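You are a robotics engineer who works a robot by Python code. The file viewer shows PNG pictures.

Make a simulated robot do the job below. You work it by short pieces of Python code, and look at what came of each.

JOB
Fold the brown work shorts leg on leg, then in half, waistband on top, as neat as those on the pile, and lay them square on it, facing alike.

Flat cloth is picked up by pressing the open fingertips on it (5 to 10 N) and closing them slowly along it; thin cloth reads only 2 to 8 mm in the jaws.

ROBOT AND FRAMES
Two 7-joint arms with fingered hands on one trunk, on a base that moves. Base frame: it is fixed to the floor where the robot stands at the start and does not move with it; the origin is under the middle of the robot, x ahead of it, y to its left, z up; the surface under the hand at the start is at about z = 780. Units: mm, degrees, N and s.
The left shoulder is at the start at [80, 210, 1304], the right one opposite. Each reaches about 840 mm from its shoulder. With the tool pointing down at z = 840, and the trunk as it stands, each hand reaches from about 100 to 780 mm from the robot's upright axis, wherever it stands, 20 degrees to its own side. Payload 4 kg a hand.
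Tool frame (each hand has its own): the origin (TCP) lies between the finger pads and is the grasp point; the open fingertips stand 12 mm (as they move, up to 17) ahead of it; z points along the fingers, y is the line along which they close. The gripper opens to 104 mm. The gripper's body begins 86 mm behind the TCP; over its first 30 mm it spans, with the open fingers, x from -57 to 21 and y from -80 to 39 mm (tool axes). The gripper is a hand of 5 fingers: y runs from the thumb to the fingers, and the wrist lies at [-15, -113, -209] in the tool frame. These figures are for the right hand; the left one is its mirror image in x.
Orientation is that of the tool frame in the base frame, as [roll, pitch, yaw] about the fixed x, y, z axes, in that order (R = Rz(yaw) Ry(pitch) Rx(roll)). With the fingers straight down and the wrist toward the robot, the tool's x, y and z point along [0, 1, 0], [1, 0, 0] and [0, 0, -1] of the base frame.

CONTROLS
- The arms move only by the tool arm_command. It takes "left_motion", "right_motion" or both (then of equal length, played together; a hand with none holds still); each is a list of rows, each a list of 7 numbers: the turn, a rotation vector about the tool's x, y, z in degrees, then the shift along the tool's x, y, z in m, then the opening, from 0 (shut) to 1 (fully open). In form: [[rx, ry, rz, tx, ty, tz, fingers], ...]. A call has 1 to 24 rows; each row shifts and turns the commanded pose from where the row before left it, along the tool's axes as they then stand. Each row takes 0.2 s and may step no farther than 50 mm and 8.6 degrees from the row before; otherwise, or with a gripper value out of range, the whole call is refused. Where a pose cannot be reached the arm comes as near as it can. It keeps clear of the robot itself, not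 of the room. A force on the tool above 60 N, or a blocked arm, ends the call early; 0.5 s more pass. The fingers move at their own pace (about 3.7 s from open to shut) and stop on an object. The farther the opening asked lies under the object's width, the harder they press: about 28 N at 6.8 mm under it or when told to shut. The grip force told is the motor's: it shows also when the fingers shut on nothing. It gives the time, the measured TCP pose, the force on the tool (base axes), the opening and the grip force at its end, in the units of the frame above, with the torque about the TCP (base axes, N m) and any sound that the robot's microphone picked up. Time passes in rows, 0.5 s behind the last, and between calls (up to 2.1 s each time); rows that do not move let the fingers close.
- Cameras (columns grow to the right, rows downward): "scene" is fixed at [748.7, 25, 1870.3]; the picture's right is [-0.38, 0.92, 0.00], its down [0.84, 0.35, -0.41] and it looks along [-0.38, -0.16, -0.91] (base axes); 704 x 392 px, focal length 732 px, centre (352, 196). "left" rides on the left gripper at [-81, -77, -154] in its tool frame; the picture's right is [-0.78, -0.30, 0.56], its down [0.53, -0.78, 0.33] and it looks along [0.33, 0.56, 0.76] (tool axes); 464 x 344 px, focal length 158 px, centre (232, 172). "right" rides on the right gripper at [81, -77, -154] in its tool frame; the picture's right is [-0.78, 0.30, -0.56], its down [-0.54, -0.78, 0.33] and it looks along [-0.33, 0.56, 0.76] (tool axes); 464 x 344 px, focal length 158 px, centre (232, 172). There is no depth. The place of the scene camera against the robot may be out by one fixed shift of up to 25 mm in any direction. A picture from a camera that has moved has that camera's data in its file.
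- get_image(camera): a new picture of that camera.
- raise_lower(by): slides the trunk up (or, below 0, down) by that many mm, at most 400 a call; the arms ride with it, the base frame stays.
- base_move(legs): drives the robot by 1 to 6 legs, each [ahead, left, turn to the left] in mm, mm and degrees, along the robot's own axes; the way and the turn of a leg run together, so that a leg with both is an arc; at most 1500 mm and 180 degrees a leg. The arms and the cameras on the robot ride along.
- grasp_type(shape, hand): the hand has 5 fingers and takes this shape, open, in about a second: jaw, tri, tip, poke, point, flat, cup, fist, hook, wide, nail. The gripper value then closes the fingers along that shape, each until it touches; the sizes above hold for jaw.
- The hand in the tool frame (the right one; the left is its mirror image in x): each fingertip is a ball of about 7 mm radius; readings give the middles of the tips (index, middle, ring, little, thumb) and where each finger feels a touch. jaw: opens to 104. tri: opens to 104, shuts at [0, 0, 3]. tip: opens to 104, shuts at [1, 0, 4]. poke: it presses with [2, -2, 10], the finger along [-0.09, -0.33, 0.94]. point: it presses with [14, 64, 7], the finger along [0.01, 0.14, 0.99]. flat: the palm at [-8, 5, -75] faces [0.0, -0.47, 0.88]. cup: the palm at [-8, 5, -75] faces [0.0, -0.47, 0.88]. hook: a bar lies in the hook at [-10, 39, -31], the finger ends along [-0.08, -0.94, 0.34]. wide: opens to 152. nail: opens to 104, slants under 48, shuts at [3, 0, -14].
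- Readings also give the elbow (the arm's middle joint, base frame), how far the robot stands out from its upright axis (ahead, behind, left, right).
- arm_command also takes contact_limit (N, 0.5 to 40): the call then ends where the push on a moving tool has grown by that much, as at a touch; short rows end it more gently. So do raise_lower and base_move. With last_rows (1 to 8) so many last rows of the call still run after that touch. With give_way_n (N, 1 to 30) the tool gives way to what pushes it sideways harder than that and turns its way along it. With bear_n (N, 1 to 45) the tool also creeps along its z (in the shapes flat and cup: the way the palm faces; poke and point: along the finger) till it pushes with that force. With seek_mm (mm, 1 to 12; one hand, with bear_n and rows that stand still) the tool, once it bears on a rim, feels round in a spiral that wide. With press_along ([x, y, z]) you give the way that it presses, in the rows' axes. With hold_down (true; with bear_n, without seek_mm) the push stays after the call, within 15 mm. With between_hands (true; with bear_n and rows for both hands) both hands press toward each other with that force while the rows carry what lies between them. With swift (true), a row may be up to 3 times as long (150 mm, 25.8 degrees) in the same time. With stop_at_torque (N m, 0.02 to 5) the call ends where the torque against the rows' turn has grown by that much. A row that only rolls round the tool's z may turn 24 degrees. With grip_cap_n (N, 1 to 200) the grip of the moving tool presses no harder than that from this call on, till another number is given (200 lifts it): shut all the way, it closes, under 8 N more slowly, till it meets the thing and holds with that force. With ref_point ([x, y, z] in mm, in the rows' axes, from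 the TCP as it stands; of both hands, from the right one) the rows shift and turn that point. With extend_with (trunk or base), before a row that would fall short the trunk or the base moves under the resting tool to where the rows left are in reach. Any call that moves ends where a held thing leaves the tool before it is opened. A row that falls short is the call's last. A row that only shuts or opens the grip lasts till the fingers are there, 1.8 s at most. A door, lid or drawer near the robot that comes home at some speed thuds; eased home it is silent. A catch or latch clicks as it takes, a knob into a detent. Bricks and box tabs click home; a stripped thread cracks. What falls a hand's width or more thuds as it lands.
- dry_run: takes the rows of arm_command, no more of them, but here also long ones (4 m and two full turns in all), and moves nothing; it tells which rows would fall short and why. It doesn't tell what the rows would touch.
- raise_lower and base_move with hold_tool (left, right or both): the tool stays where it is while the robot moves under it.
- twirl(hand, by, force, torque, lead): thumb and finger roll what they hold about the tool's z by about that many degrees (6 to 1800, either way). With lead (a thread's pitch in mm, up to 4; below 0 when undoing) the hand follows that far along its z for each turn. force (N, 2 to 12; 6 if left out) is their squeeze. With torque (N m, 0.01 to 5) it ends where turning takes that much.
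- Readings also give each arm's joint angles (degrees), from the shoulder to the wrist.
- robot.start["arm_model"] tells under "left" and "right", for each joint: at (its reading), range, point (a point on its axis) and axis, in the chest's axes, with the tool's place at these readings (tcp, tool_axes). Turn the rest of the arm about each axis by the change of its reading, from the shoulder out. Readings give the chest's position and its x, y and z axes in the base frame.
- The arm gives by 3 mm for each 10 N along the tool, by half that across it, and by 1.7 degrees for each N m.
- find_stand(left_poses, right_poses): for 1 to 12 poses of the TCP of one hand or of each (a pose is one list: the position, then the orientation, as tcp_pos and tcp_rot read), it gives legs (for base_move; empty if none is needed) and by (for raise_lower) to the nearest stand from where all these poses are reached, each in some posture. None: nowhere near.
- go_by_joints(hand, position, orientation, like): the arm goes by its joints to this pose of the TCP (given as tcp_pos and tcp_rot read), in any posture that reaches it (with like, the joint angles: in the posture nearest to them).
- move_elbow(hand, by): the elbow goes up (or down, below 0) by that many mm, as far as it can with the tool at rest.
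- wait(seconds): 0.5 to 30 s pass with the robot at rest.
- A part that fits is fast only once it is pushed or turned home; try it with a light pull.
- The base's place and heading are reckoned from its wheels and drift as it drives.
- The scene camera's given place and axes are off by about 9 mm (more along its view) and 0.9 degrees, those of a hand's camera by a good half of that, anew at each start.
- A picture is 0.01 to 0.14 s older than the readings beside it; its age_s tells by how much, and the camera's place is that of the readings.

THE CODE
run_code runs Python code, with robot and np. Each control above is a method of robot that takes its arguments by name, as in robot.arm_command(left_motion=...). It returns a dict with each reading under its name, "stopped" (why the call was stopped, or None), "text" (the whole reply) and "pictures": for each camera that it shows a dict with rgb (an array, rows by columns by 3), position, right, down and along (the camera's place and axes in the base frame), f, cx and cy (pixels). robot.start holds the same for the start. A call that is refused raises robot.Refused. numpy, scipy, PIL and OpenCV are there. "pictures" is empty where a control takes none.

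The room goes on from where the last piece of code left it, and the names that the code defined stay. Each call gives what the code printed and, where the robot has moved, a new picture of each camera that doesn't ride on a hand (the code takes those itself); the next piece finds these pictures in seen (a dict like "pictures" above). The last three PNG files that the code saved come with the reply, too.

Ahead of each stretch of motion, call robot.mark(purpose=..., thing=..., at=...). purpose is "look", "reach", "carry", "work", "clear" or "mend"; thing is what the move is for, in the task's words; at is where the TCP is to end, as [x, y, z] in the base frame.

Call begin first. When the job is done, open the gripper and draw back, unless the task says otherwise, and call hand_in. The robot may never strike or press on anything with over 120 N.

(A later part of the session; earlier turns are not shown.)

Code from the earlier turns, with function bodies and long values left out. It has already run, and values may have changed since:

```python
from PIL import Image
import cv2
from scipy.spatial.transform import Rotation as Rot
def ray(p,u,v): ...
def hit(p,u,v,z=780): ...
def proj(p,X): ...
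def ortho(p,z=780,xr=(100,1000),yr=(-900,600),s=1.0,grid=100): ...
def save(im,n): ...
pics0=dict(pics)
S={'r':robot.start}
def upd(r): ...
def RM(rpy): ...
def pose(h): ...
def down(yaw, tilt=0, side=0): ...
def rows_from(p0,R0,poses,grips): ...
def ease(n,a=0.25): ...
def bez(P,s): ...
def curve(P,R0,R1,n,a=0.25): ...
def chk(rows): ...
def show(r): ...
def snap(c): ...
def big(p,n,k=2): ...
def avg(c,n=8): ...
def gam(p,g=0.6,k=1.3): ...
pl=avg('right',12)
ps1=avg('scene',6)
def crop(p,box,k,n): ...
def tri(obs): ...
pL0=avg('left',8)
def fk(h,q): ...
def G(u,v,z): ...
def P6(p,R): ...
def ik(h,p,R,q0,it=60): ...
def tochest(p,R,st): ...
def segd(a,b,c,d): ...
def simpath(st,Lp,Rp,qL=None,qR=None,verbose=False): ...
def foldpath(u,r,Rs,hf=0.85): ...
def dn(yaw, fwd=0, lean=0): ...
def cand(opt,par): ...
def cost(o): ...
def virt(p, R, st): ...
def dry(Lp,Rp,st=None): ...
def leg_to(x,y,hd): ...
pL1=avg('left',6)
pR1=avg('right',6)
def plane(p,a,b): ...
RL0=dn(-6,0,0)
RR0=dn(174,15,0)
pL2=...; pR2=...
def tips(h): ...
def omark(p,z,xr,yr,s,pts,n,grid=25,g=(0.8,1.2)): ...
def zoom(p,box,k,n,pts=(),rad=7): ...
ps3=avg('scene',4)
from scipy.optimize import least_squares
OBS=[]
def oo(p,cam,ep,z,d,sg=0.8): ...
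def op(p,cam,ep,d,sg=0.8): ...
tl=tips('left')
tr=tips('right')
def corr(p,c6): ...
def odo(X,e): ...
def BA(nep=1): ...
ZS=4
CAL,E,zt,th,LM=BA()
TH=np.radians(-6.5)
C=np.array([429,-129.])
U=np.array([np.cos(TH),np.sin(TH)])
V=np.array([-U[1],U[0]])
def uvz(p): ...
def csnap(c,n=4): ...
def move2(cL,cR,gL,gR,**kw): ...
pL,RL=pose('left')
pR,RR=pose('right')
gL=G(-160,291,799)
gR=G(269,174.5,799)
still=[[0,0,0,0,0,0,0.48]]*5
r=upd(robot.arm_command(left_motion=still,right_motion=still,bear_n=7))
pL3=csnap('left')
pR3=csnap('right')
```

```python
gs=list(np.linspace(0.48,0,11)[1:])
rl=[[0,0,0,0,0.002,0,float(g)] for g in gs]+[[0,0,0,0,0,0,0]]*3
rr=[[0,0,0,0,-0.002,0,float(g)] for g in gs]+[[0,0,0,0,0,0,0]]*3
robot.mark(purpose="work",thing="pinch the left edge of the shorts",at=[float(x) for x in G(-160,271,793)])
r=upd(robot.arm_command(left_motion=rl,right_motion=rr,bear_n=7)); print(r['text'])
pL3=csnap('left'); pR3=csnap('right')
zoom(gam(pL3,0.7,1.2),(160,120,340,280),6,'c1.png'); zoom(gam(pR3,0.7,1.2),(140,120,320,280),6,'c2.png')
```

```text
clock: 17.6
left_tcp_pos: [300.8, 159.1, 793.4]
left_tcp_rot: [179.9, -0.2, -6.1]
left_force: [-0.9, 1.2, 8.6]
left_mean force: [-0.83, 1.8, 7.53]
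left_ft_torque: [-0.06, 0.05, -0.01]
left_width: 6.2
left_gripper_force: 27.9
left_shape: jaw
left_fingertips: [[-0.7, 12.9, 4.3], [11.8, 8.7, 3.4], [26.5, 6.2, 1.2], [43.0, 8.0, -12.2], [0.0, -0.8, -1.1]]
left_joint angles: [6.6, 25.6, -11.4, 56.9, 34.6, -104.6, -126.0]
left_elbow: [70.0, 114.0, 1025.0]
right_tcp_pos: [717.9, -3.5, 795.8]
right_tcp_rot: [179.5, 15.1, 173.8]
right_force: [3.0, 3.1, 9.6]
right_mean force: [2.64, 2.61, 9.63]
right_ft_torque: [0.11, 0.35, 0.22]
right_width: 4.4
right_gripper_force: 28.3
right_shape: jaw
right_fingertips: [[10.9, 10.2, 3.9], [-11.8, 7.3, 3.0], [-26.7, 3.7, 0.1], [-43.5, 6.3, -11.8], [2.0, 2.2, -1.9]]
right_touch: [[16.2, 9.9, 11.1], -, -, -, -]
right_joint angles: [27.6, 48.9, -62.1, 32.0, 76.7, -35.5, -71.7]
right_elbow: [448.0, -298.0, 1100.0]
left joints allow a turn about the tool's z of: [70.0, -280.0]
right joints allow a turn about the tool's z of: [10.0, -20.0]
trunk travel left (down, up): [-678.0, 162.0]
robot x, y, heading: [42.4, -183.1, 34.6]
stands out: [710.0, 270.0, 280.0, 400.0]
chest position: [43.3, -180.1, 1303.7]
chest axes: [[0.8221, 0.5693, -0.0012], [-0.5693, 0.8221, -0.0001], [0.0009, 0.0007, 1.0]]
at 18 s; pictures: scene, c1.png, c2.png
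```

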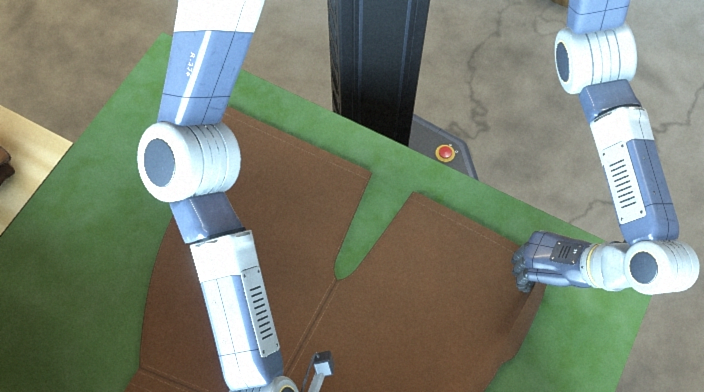

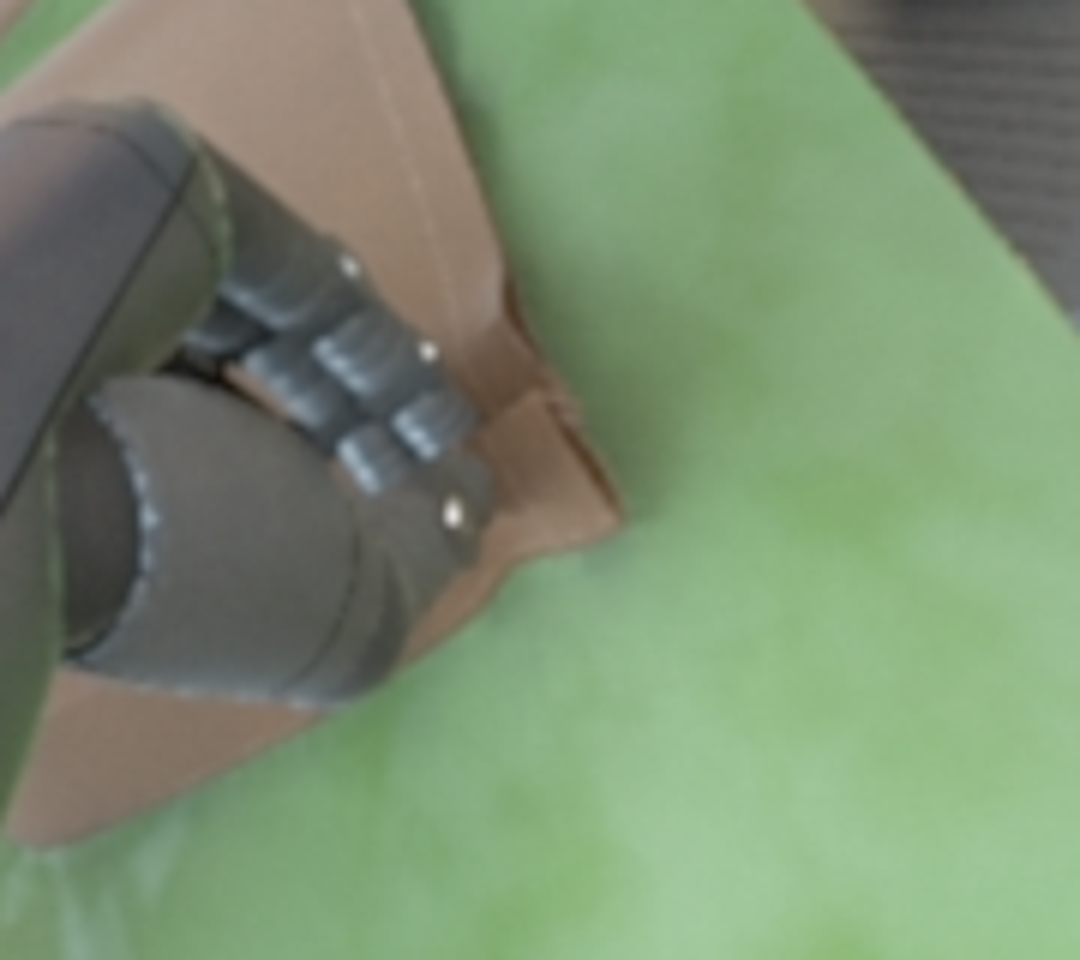

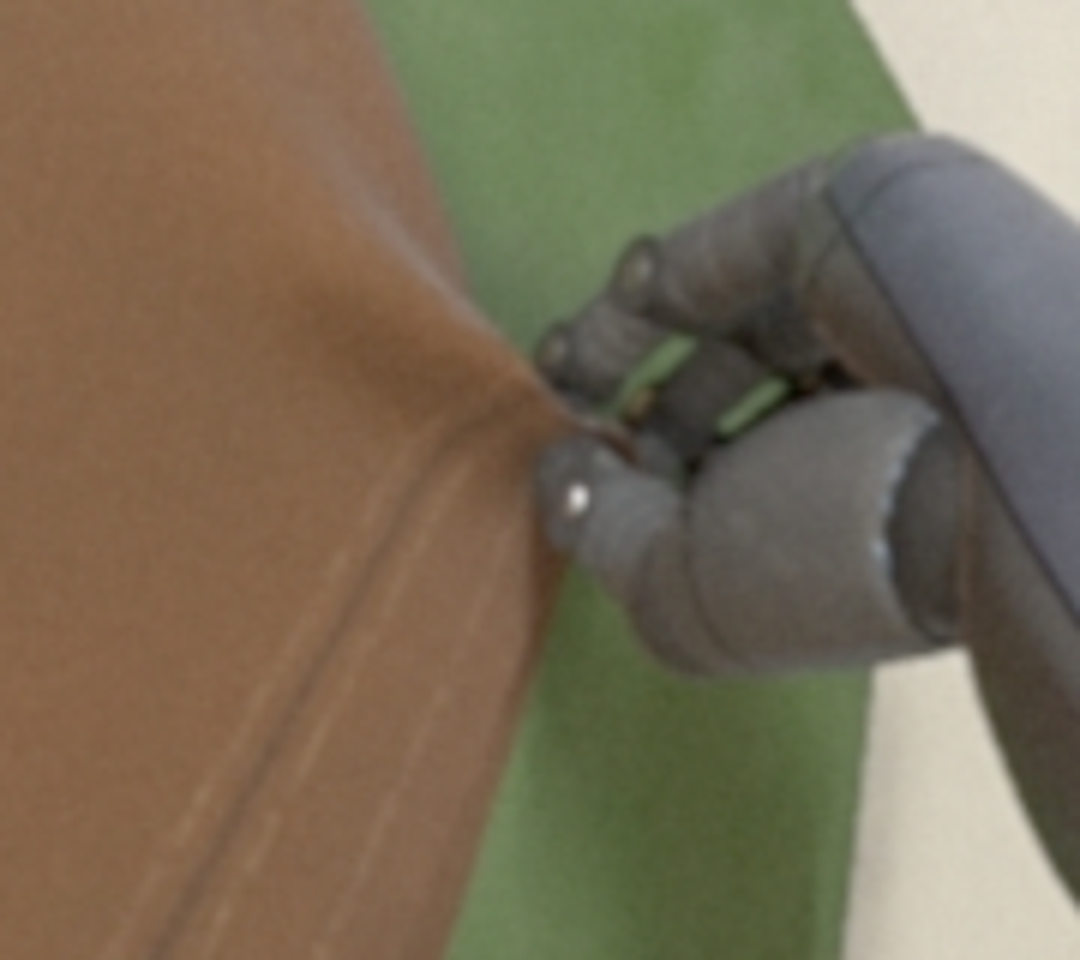

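```python
def gortho(p,z,ur,vr,s=2.0,grid=50,g=(0.8,1.2),ep=None,pts=()):
    # top view in the garment frame (u up, v left); ep: odometry error for the scene camera
    us=np.arange(ur[1],ur[0],-1/s); vs=np.arange(vr[1],vr[0],-1/s)
    UU,VV=np.meshgrid(us,vs,indexing='ij')
    X=np.dstack([C[0]+UU*U[0]+VV*V[0],C[1]+UU*U[1]+VV*V[1],np.full_like(UU,z)])
    if ep is not None:
        c=np.array([42,-183,0.]); X=Rot.from_euler('z',-ep[2],degrees=True).apply((X-c-[ep[0],ep[1],0]).reshape(-1,3)).reshape(X.shape)+c
    uv,zc=proj(p,X); uv[zc<=0]=-10
    im=np.ascontiguousarray(cv2.remap(gam(p,*g)['rgb'],(uv[...,0]-0.5).astype(np.float32),(uv[...,1]-0.5).astype(np.float32),cv2.INTER_CUBIC))
    ov=im.copy()
    for x in range(int(np.ceil(ur[0]/grid))*grid,ur[1]+1,grid):
        r_=int((ur[1]-x)*s); cv2.line(ov,(0,r_),(im.shape[1],r_),(255,255,255),1)
        for w in (im,ov): cv2.putText(w,str(x),(2,r_-2),0,0.45,(255,255,0),1)
    for y in range(int(np.ceil(vr[0]/grid))*grid,vr[1]+1,grid):
        c_=int((vr[1]-y)*s); cv2.line(ov,(c_,0),(c_,im.shape[0]),(255,255,255),1)
        for w in (im,ov): cv2.putText(w,str(y),(c_+2,12),0,0.45,(255,255,0),1)
    im=cv2.addWeighted(im,0.75,ov,0.25,0)
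    for q in pts: cv2.circle(im,(int((vr[1]-q[1])*s),int((ur[1]-q[0])*s)),4,(255,0,0),1)
    return im
ps4=csnap('scene')
ref=[uvz(odo(LM[k],E[0])) for k in LM if k[0]!='t']
save(gortho(ps4,787,(-260,340),(-380,380),1.8,ep=E[0],pts=ref),'o_scene.png')
save(gortho(pR3,787,(-260,340),(-380,380),1.8,pts=ref),'o_right.png')
save(gortho(pL3,787,(-260,340),(-380,380),1.8,pts=ref),'o_left.png')
print(uvz(pose('left')[0]),uvz(pose('right')[0]))
```

```text
[-160.   271.7  793.4] [272.8 157.4 795.8]
at 18 s; pictures: o_scene.png, o_right.png, o_left.png
```

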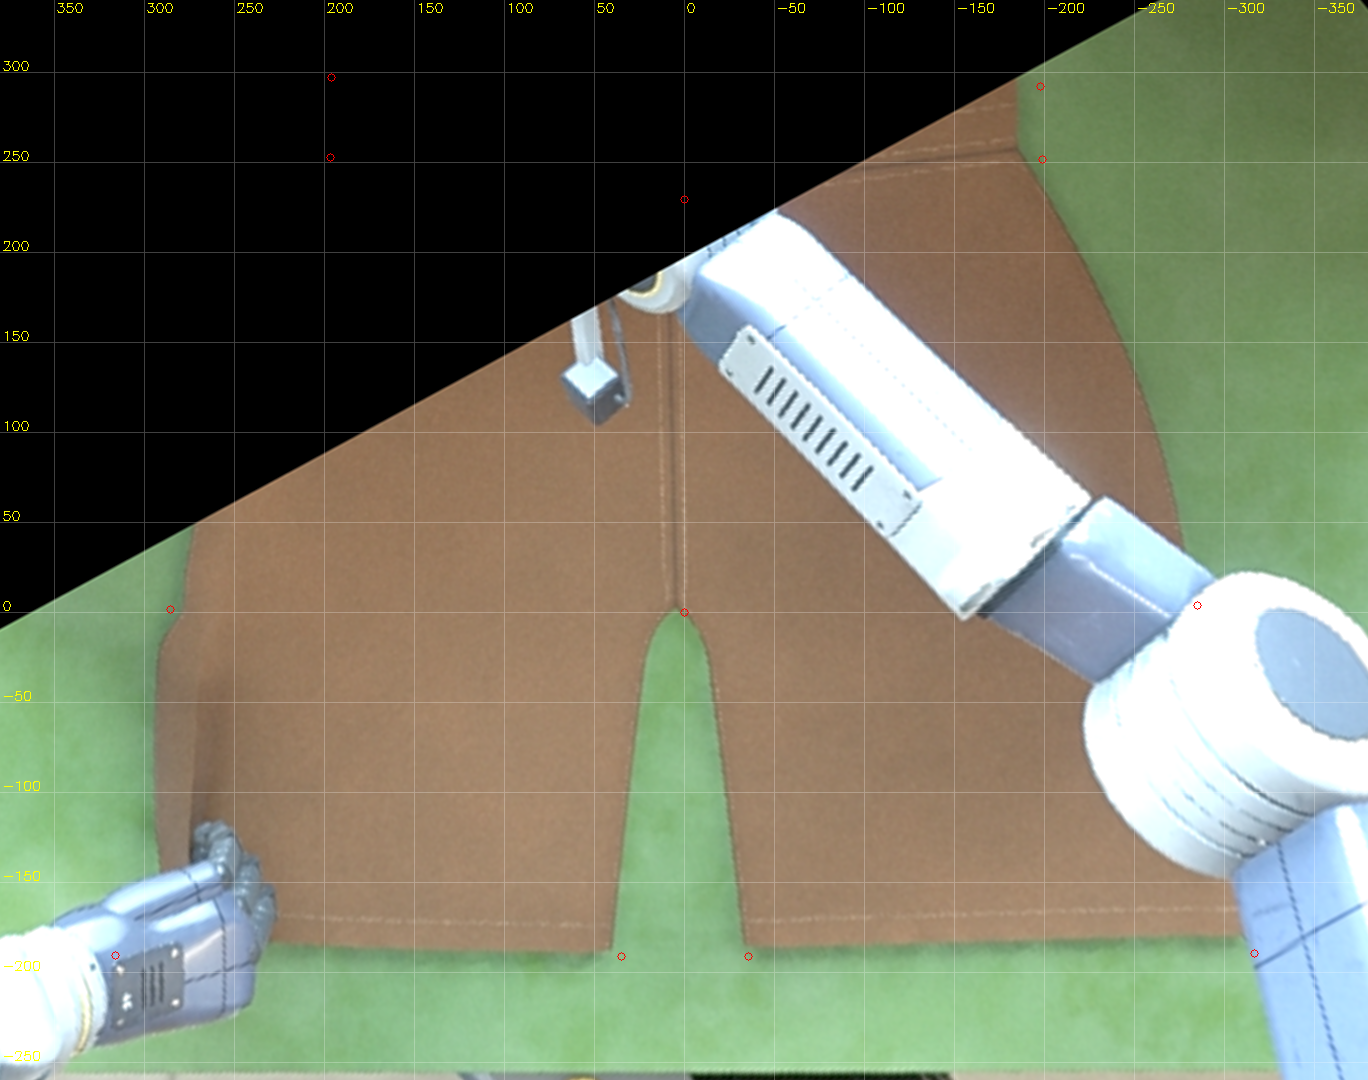

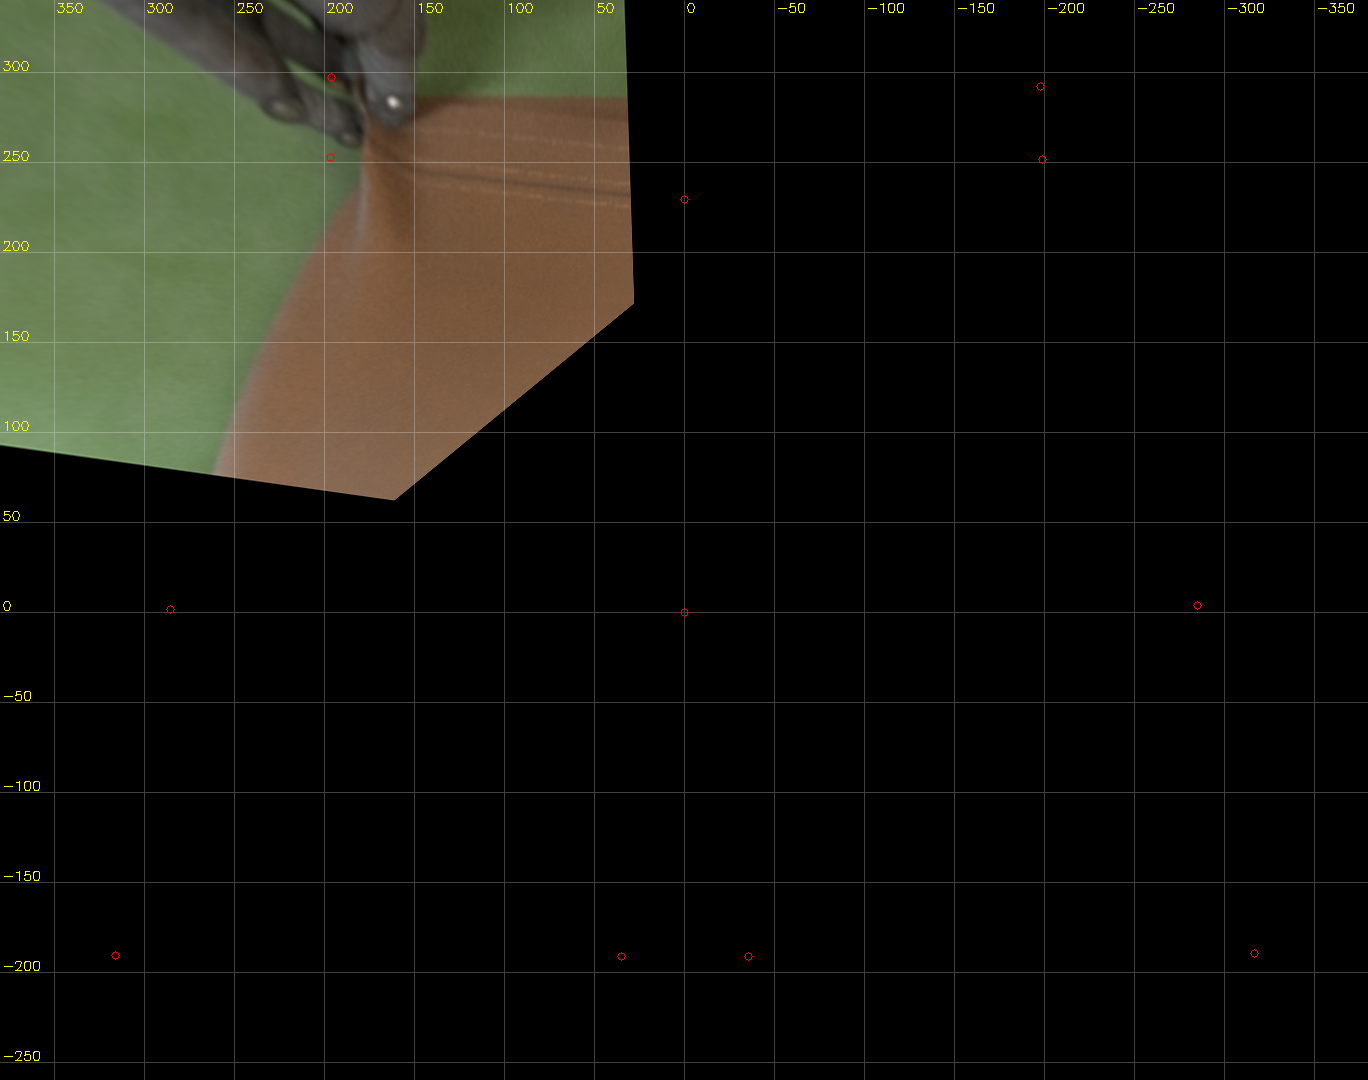

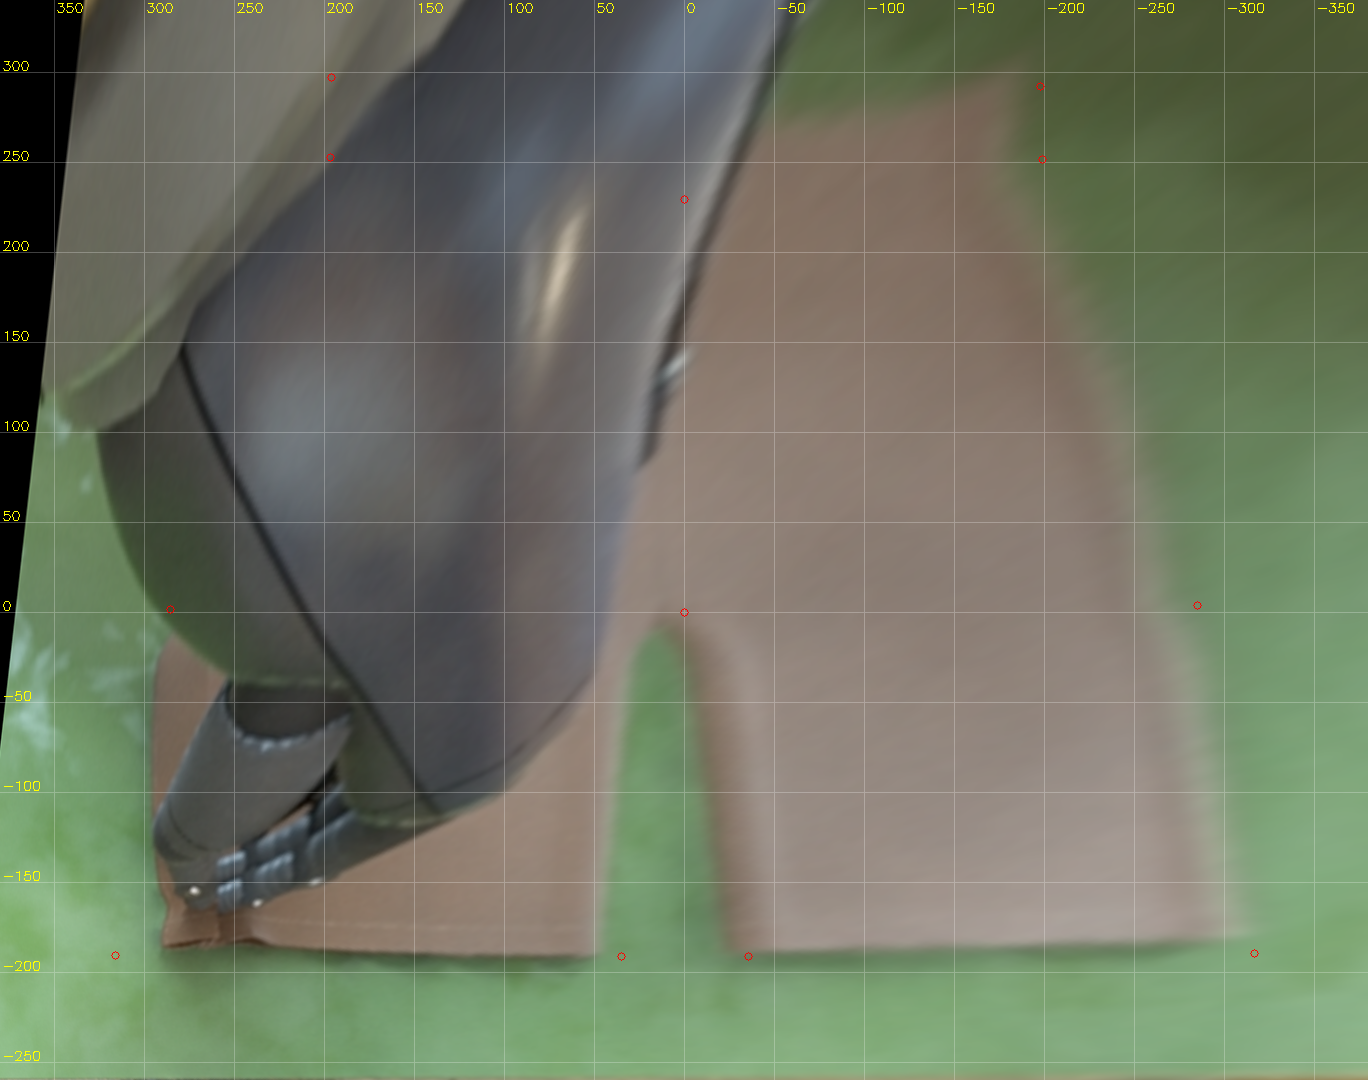

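```python
def foldpt(a,b,H,t):
    c=1-2*t
    z=a[2]+(b[2]-a[2])*t+H*(1-abs(c)**1.35)+10*(1-abs(c)**24)
    return G(a[0]+(b[0]-a[0])*t,a[1]+(b[1]-a[1])*t,z)
aL=uvz(pose('left')[0]); aR=uvz(pose('right')[0])
bL=np.array([-156,-256,810.]); bR=np.array([280,-147,810.])
LEAN=18
def foldposes(ts):
    A=[(foldpt(aL,bL,200,t),dn(-6+2*t,0,LEAN*max(0,(t-0.3)/0.7))) for t in ts]
    B=[(foldpt(aR,bR,108,t),dn(174+2*t,15,LEAN*max(0,(t-0.3)/0.7))) for t in ts]
    return A,B
A,B=foldposes(np.linspace(0.02,1,20)); print(dry(A,B))
ts=0.3*ease(10,0.3); A,B=foldposes(ts)
print(chk(rows_from(*pose('left'),A,[0]*10)))
robot.mark(purpose="work",thing="fold the shorts leg on leg",at=[float(x) for x in G(*bL)])
r=move2(A,B,0,0)
pL4=csnap('left'); pR4=csnap('right'); big(gam(pL4,0.8,1.2),'left.png'); big(gam(pR4,0.8,1.2),'right.png')
```

```text
every row is in reach
left fingertips at the last pose, as now bent (base frame): [[243.0, -377.0, 797.0], [257.0, -374.0, 799.0], [272.0, -373.0, 802.0], [287.0, -380.0, 814.0], [245.0, -365.0, 806.0]]
right fingertips at the last pose, as now bent (base frame): [[681.0, -296.0, 804.0], [703.0, -303.0, 810.0], [716.0, -309.0, 815.0], [728.0, -313.0, 831.0], [688.0, -307.0, 809.0]]
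(np.float64(0.25), np.float64(32.1), 10)
stopped None clock 20.1
left tcp_pos=[285.0, 0.3, 946.4] tcp_rot=[-179.8, -0.1, -5.5] force=[1.5, 1.0, -0.3] width=0.7 gripper_force=28.0 joint angles=[3.4, 18.4, -30.7, 99.0, 50.9, -115.2, -82.3] elbow=[44.0, 94.0, 1014.0]
right tcp_pos=[708.3, -95.9, 881.7] tcp_rot=[-179.3, 14.9, 174.6] force=[0.2, 1.9, -0.6] width=2.4 gripper_force=12.2 joint angles=[54.1, 47.9, -69.6, 63.3, 65.7, -52.2, -60.0] elbow=[427.0, -398.0, 1098.0]
base [42.4, -183.1, 34.6] chest [45.2, -180.1, 1304.1]
at 21 s; pictures: scene, left.png, right.png
```

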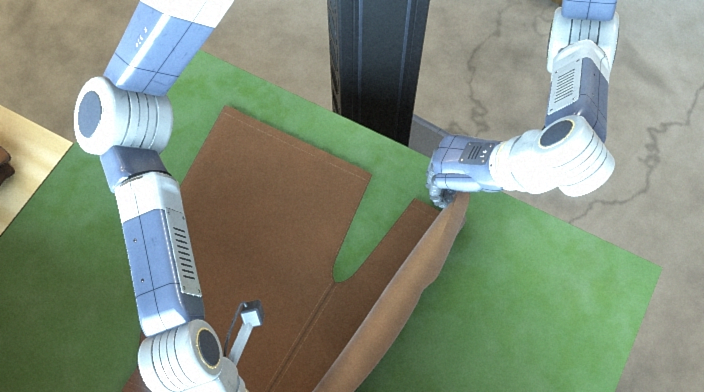

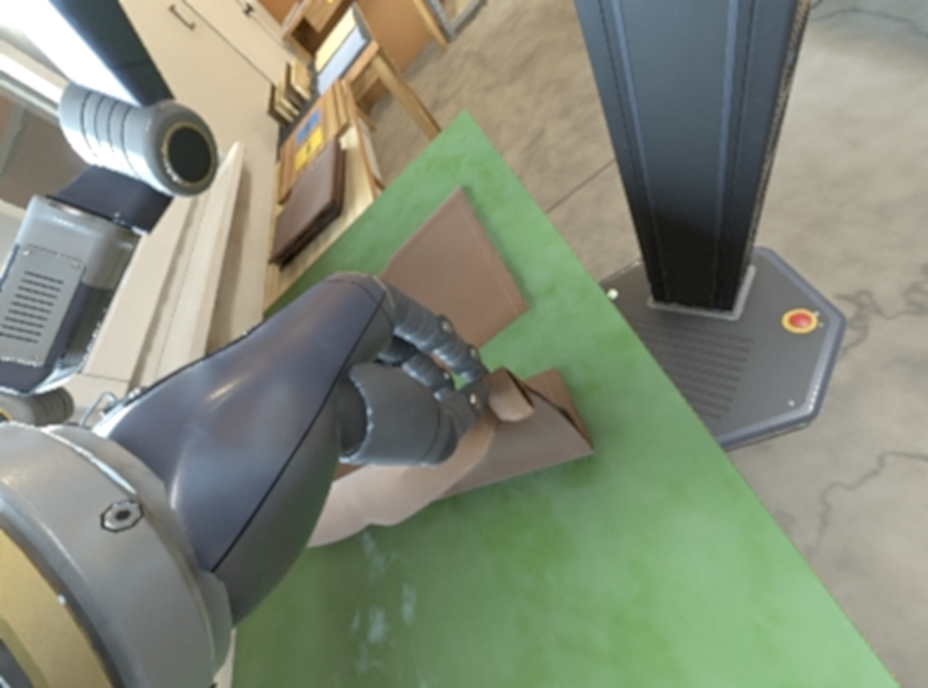

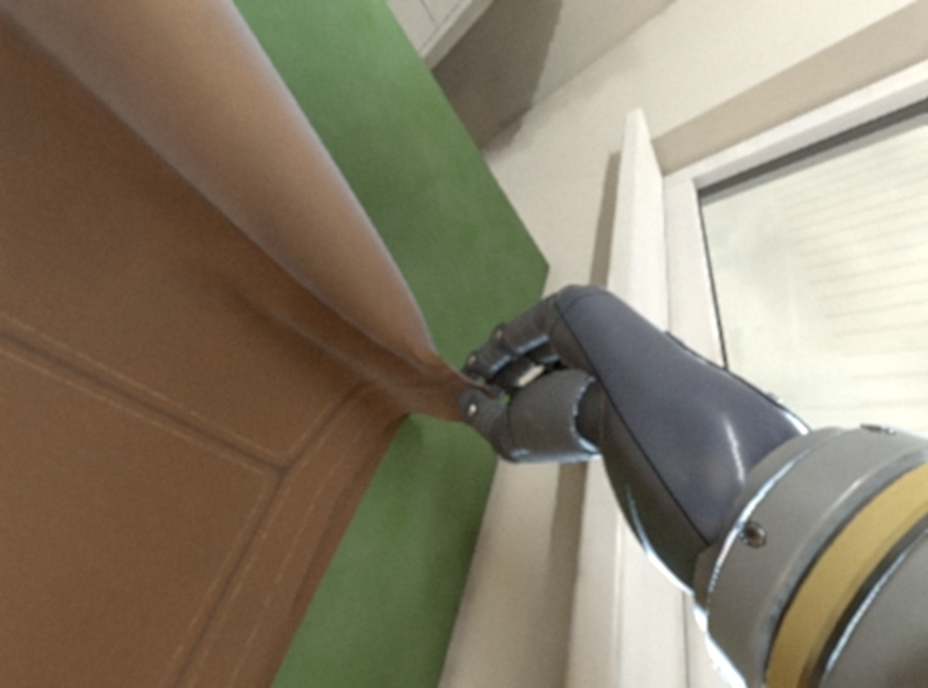

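```python
ps5=csnap('scene')
crop(gam(ps5,0.7,1.2),(280,120,540,392),4,'c1.png')
crop(gam(pL4,0.8,1.2),(140,150,320,290),6,'c2.png')
crop(gam(pR4,0.7,1.3),(120,110,300,250),6,'c3.png')
print(S['r']['text'])
```

```text
clock: 20.1
left_tcp_pos: [285.0, 0.3, 946.4]
left_tcp_rot: [-179.8, -0.1, -5.5]
left_force: [1.5, 1.0, -0.3]
left_ft_torque: [-0.05, 0.09, -0.16]
left_width: 0.7
left_gripper_force: 28.0
left_shape: jaw
left_fingertips: [[-7.7, 14.6, 4.9], [12.7, 3.9, 2.3], [27.3, 1.7, -0.3], [41.9, 3.7, -11.6], [-5.5, 3.4, -1.0]]
left_joint angles: [3.4, 18.4, -30.7, 99.0, 50.9, -115.2, -82.3]
left_elbow: [44.0, 94.0, 1014.0]
right_tcp_pos: [708.3, -95.9, 881.7]
right_tcp_rot: [-179.3, 14.9, 174.6]
right_force: [0.2, 1.9, -0.6]
right_ft_torque: [-0.13, -0.06, -0.11]
right_width: 2.4
right_gripper_force: 12.2
right_shape: jaw
right_fingertips: [[5.3, 12.7, 5.1], [-10.6, 7.0, 4.1], [-26.9, 2.8, 0.1], [-43.0, 4.2, -12.4], [1.6, 1.5, -0.7]]
right_joint angles: [54.1, 47.9, -69.6, 63.3, 65.7, -52.2, -60.0]
right_elbow: [427.0, -398.0, 1098.0]
left joints allow a turn about the tool's z of: [150.0, -150.0]
right joints allow a turn about the tool's z of: [190.0, -70.0]
trunk travel left (down, up): [-678.0, 162.0]
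robot x, y, heading: [42.4, -183.1, 34.6]
stands out: [650.0, 270.0, 280.0, 470.0]
chest position: [45.2, -180.1, 1304.1]
chest axes: [[0.8221, 0.5693, -0.0024], [-0.5693, 0.8221, 0.0008], [0.0024, 0.0007, 1.0]]
at 21 s; pictures: c1.png, c2.png, c3.png
```

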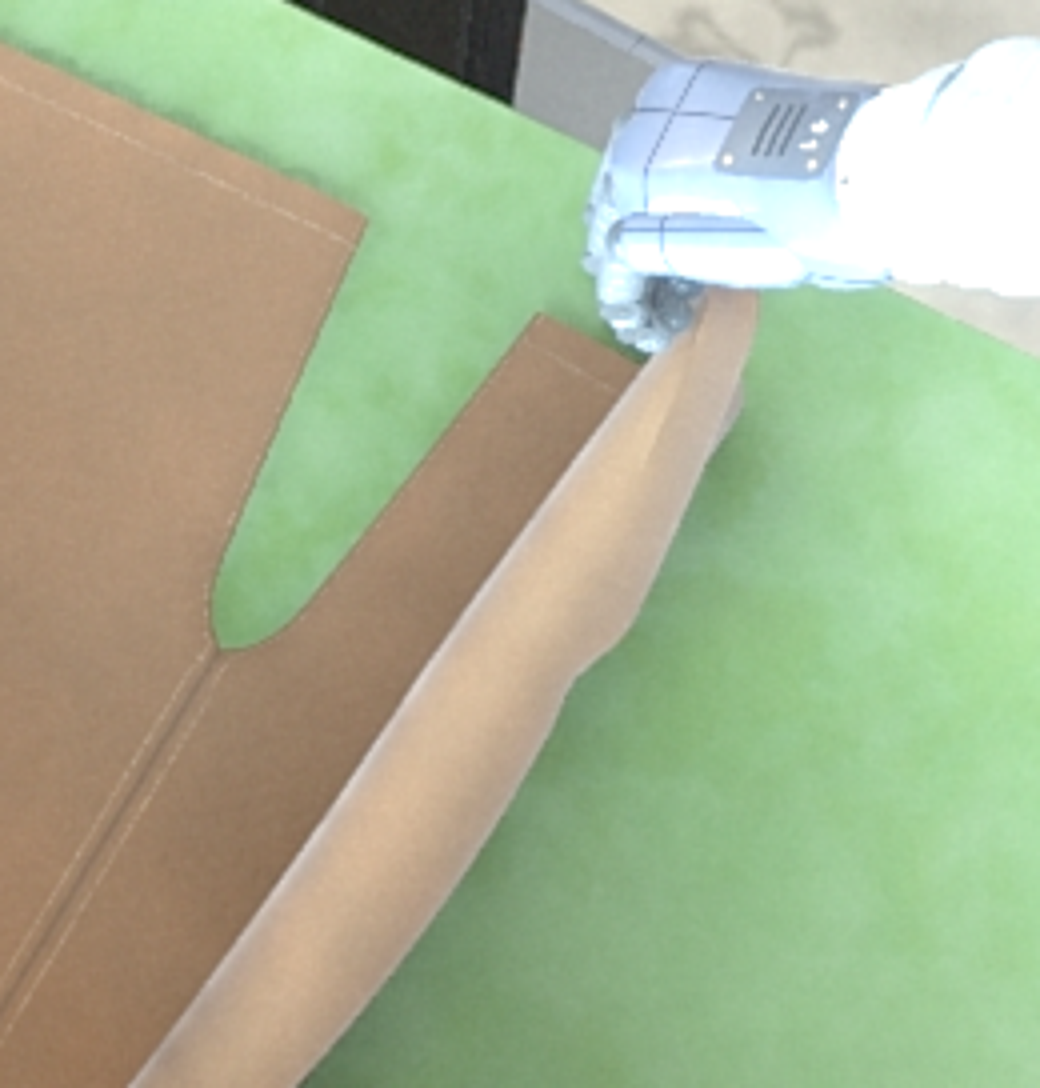

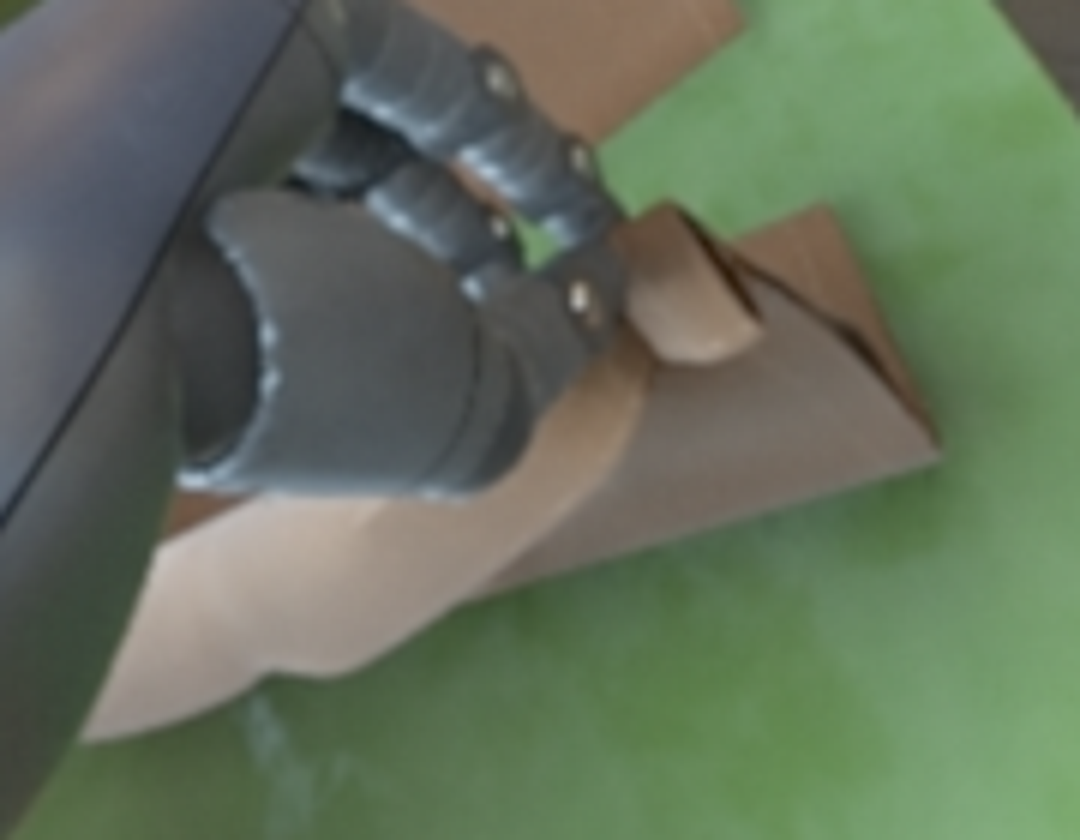

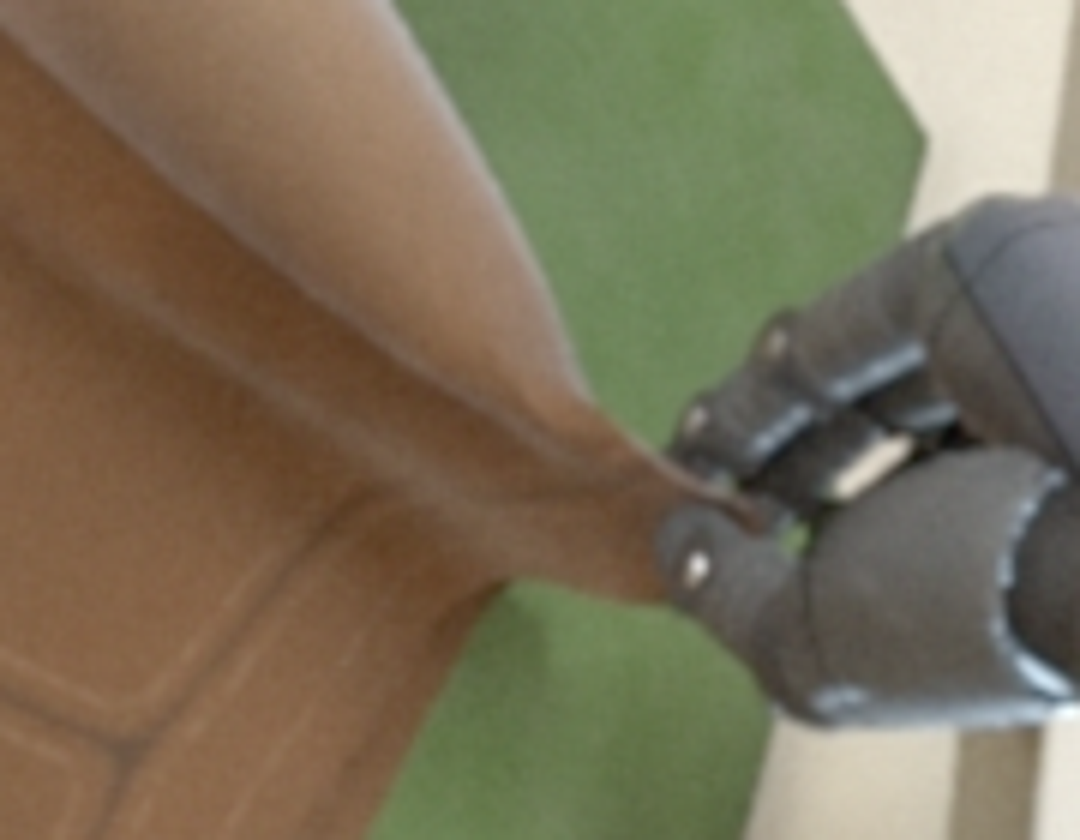

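```python
def foldpt(a,b,H,t):
    c=1-2*t; e=1.35 if c>0 else 1.5
    z=a[2]+(b[2]-a[2])*t+H*(1-abs(c)**e)+10*(1-abs(c)**24)
    return G(a[0]+(b[0]-a[0])*t,a[1]+(b[1]-a[1])*t,z)
LEAN=28
bL=np.array([-157,-255,818.]); bR=np.array([280,-147,816.])
ts=0.3+0.7*ease(20,0.25); A,B=foldposes(ts)
rl=rows_from(*pose('left'),A,[0]*20); rr=rows_from(*pose('right'),B,[0]*20); print(chk(rl),chk(rr))
t=dry(A,B); print(t)
st=(42.4,-183.1,34.6,1304)
print(simpath(st,A[::3]+A[-1:],B[::3]+B[-1:],S['r']['left_joint angles'],S['r']['right_joint angles'],True))
```

```text
(np.float64(1.87), np.float64(33.4), 20) (np.float64(1.84), np.float64(18.5), 20)
every row is in reach
left fingertips at the last pose, as now bent (base frame): [[235.0, -373.0, 806.0], [255.0, -367.0, 814.0], [270.0, -368.0, 817.0], [285.0, -376.0, 827.0], [238.0, -367.0, 817.0]]
right fingertips at the last pose, as now bent (base frame): [[689.0, -292.0, 817.0], [704.0, -301.0, 819.0], [718.0, -309.0, 825.0], [730.0, -317.0, 840.0], [691.0, -306.0, 818.0]]
[  12.   22.  -42.   99.   56. -113.  -78.] 0 [ 53.  49. -69.  62.  67. -53. -61.] 0 clr 420 body 223 elb [ 171.  244. 1020.] [ 194. -397. 1101.]
[   8.   25.  -47.  105.   58. -111.  -66.] 0 [ 59.  47. -68.  66.  69. -55. -64.] 0 clr 385 body 223 elb [ 191.  241. 1027.] [ 174. -402. 1095.]
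[  -5.   35.  -53.  108.   58. -107.  -45.] 0 [ 68.  45. -65.  70.  75. -59. -73.] 0 clr 294 body 223 elb [ 239.  212. 1051.] [ 138. -406. 1085.]
[-19.  39. -60. 102.  51. -98. -33.] 0 [ 75.  41. -62.  67.  83. -62. -87.] 0 clr 213 body 222 elb [ 254.  169. 1064.] [ 111. -395. 1071.]
[-35.  42. -65.  88.  46. -89. -24.] 0 [  78.   38.  -58.   58.   90.  -67. -102.] 0 clr 145 body 206 elb [ 249.  113. 1077.] [  98. -386. 1062.]
[-55.  47. -65.  65.  45. -78. -20.] 0 [  77.   39.  -53.   43.   98.  -73. -118.] 0 clr 101 body 185 elb [ 217.   47. 1094.] [ 102. -386. 1063.]
[-68.  50. -63.  46.  47. -70. -21.] 0 [  73.   41.  -48.   28.  103.  -77. -130.] 0 clr 111 body 165 elb [ 180.    9. 1106.] [ 120. -393. 1071.]
[-69.  51. -64.  44.  48. -69. -21.] 0 [  72.   42.  -46.   26.  102.  -77. -131.] 0 clr 114 body 162 elb [ 177.    6. 1108.] [ 124. -393. 1071.]
(0, 101, 1020, 575, 162)
at 21 s; pictures: scene
```

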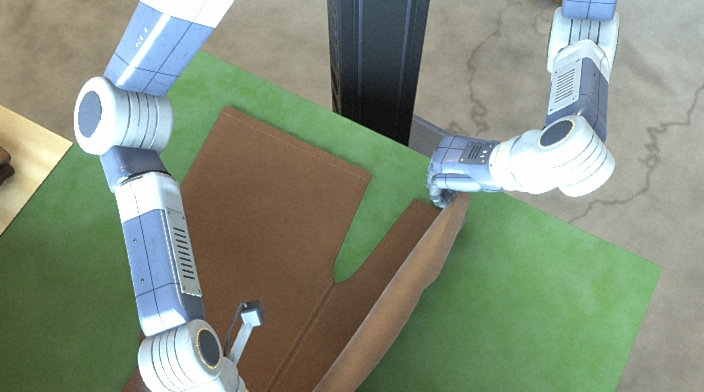

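```python
def foldposes(ts,lL,lR,fL=0):
    A=[(foldpt(aL,bL,200,t),dn(-6+2*t,fL*max(0,(t-0.3)/0.7),lL*max(0,(t-0.3)/0.7))) for t in ts]
    B=[(foldpt(aR,bR,108,t),dn(174+2*t,15,lR*max(0,(t-0.3)/0.7))) for t in ts]
    return A,B
for lL,lR,fL in [(10,28,0),(15,28,0),(15,15,0),(15,28,15),(20,28,20),(20,28,-15)]:
    A,B=foldposes(ts,lL,lR,fL)
    print(lL,lR,fL,simpath(st,A[::2]+A[-1:],B[::2]+B[-1:],S['r']['left_joint angles'],S['r']['right_joint angles']))
```

```text
10 28 0 (0, 151, 1020, 575, 178)
15 28 0 (0, 134, 1020, 575, 176)
15 15 0 (0, 135, 1020, 543, 176)
15 28 15 (0, 162, 1020, 575, 145)
20 28 20 (0, 158, 1020, 575, 134)
20 28 -15 (0, 107, 1020, 575, 173)
at 21 s; pictures: none, as the robot has not moved
```

```python
A,B=foldposes(ts,14,26,6)
t=dry(A,B); print(t)
if t.startswith('every'):
    robot.mark(purpose="work",thing="fold the shorts leg on leg",at=[float(x) for x in G(*bL)])
    r=move2(A,B,0,0)
    pL5=csnap('left'); pR5=csnap('right'); ps5=csnap('scene'); big(gam(pL5,0.8,1.2),'left.png'); big(gam(pR5,0.8,1.2),'right.png')
    save(gortho(ps5,792,(-260,340),(-400,120),1.8,ep=E[0]),'o_scene.png')
```

```text
every row is in reach
left fingertips at the last pose, as now bent (base frame): [[235.0, -376.0, 809.0], [255.0, -368.0, 816.0], [270.0, -368.0, 820.0], [283.0, -374.0, 833.0], [238.0, -367.0, 818.0]]
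right fingertips at the last pose, as now bent (base frame): [[689.0, -292.0, 817.0], [704.0, -301.0, 819.0], [718.0, -309.0, 825.0], [729.0, -316.0, 840.0], [691.0, -306.0, 818.0]]
stopped None clock 25.4
left tcp_pos=[244.8, -365.5, 818.8] tcp_rot=[-166.5, -6.4, -5.2] force=[3.2, 2.0, 0.5] width=0.4 gripper_force=27.9 joint angles=[-56.4, 38.1, -61.0, 62.7, 36.3, -60.4, -24.7] elbow=[160.0, -12.0, 1061.0]
right tcp_pos=[691.7, -308.4, 816.4] tcp_rot=[154.1, 14.6, 169.3] force=[-0.4, 0.0, 2.4] width=0.0 gripper_force=28.1 joint angles=[75.4, 41.1, -52.5, 32.0, 103.0, -74.9, -127.6] elbow=[360.0, -443.0, 1069.0]
base [42.4, -183.1, 34.6] chest [45.3, -182.2, 1303.5]
at 26 s; pictures: scene, left.png, right.png, o_scene.png
```

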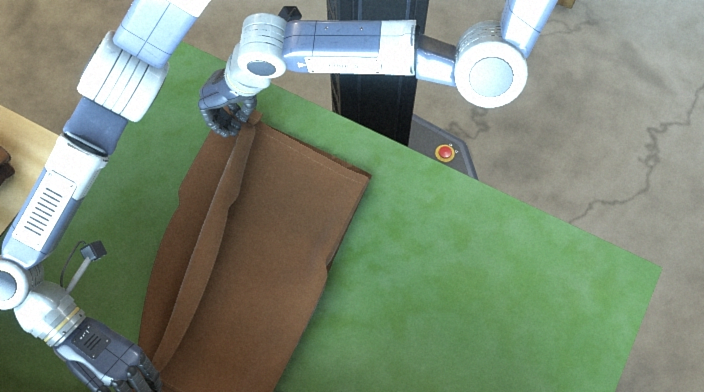

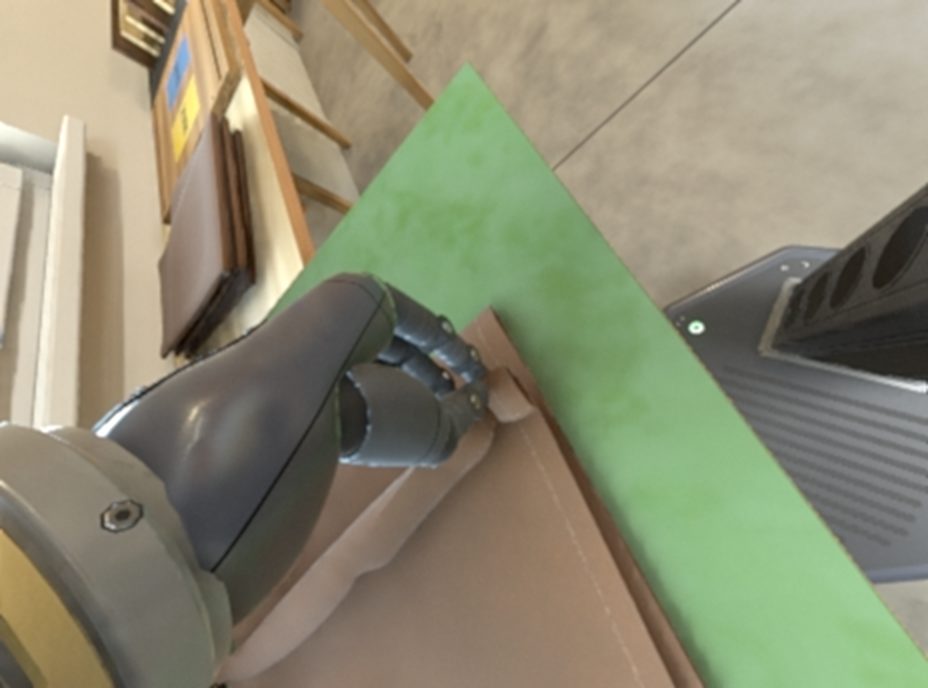

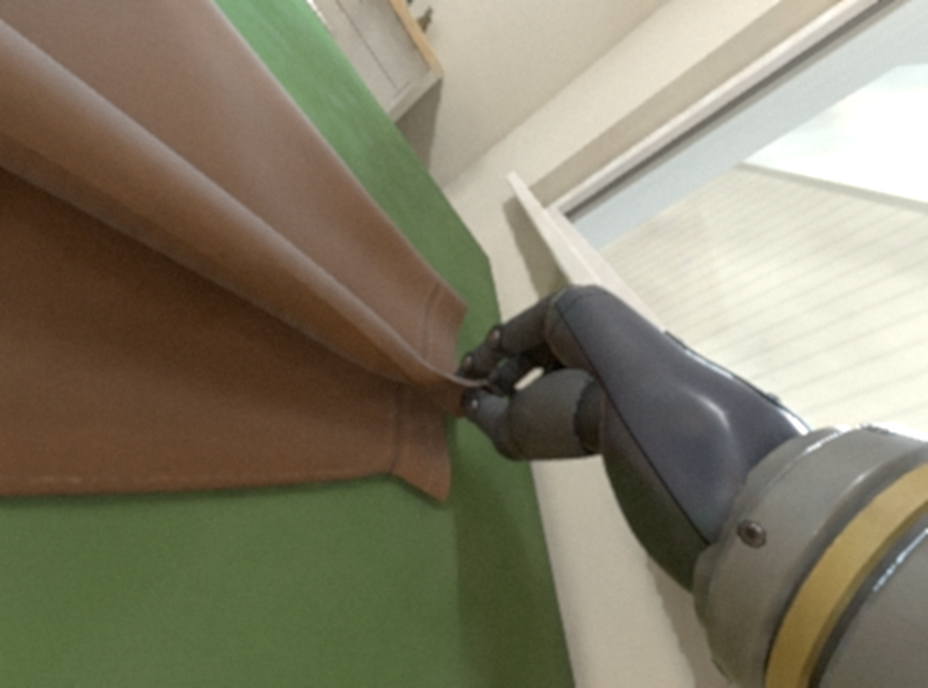

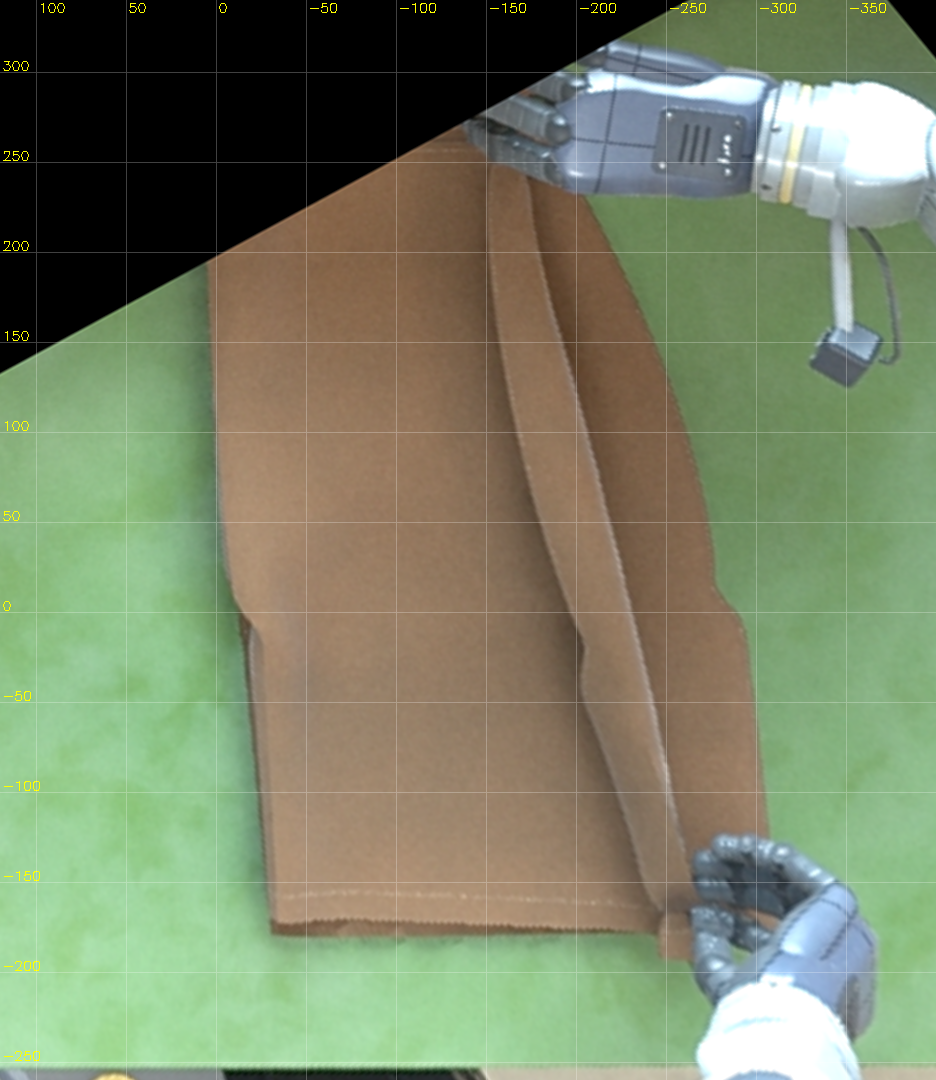

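```python
crop(gam(ps5,0.7,1.2),(120,70,300,392),4,'c1.png')
crop(gam(pL5,0.8,1.2),(150,130,330,300),6,'c2.png')
crop(gam(pR5,0.7,1.4),(130,120,290,270),6,'c3.png')
print(S['r']['left_fingertips'],S['r']['right_fingertips'])
print([uvz(x) for x in tips('left')],[uvz(x) for x in tips('right')])
# free edge of the flap: the notch seen by scene and left cameras
print(uvz(odo(tri([(ps5,229,207),(pL5,180,287)])[0],E[0])))
print('pile',tri([(pL5,81,179),(corr(pl,CAL['right']),55+103/7,80+222/7)]),tri([(pL5,113,136),(corr(pl,CAL['right']),149.3,201.5)]),tri([(pL5,107,57),(corr(pl,CAL['right']),55+1152/7,80+527/7)]))
```

```text
[[-7.7, 14.6, 4.9], [12.7, 3.9, 2.3], [27.3, 1.7, -0.3], [41.9, 3.7, -11.6], [-5.5, 3.4, -1.0]] [[9.0, 10.4, 4.6], [-11.7, 8.1, 4.7], [-26.9, 0.9, 0.5], [-43.3, 2.8, -11.1], [-0.1, 2.4, -1.4]]
[array([-162.7, -269. ,  809.8]), array([-143.2, -258.8,  817.1]), array([-129.1, -256.9,  821.7]), array([-115.6, -261.2,  833.8]), array([-161.6, -259.5,  818.4])] [array([ 273.4, -136.5,  814.5]), array([ 293.5, -140. ,  818.7]), array([ 307.4, -149.4,  823.1]), array([ 320.1, -153.7,  838.2]), array([ 280.9, -146.9,  818.7])]
[ -13.2 -195.8  815. ]
pile (array([ 710.5, -745.7,  819.1]), [3.5, 3.5]) (array([ 456.6, -692.8,  818.5]), [0.4, 0.4]) (array([ 386.8, -956.3,  813.7]), [5.0, 5.0])
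at 26 s; pictures: c1.png, c2.png, c3.png
```

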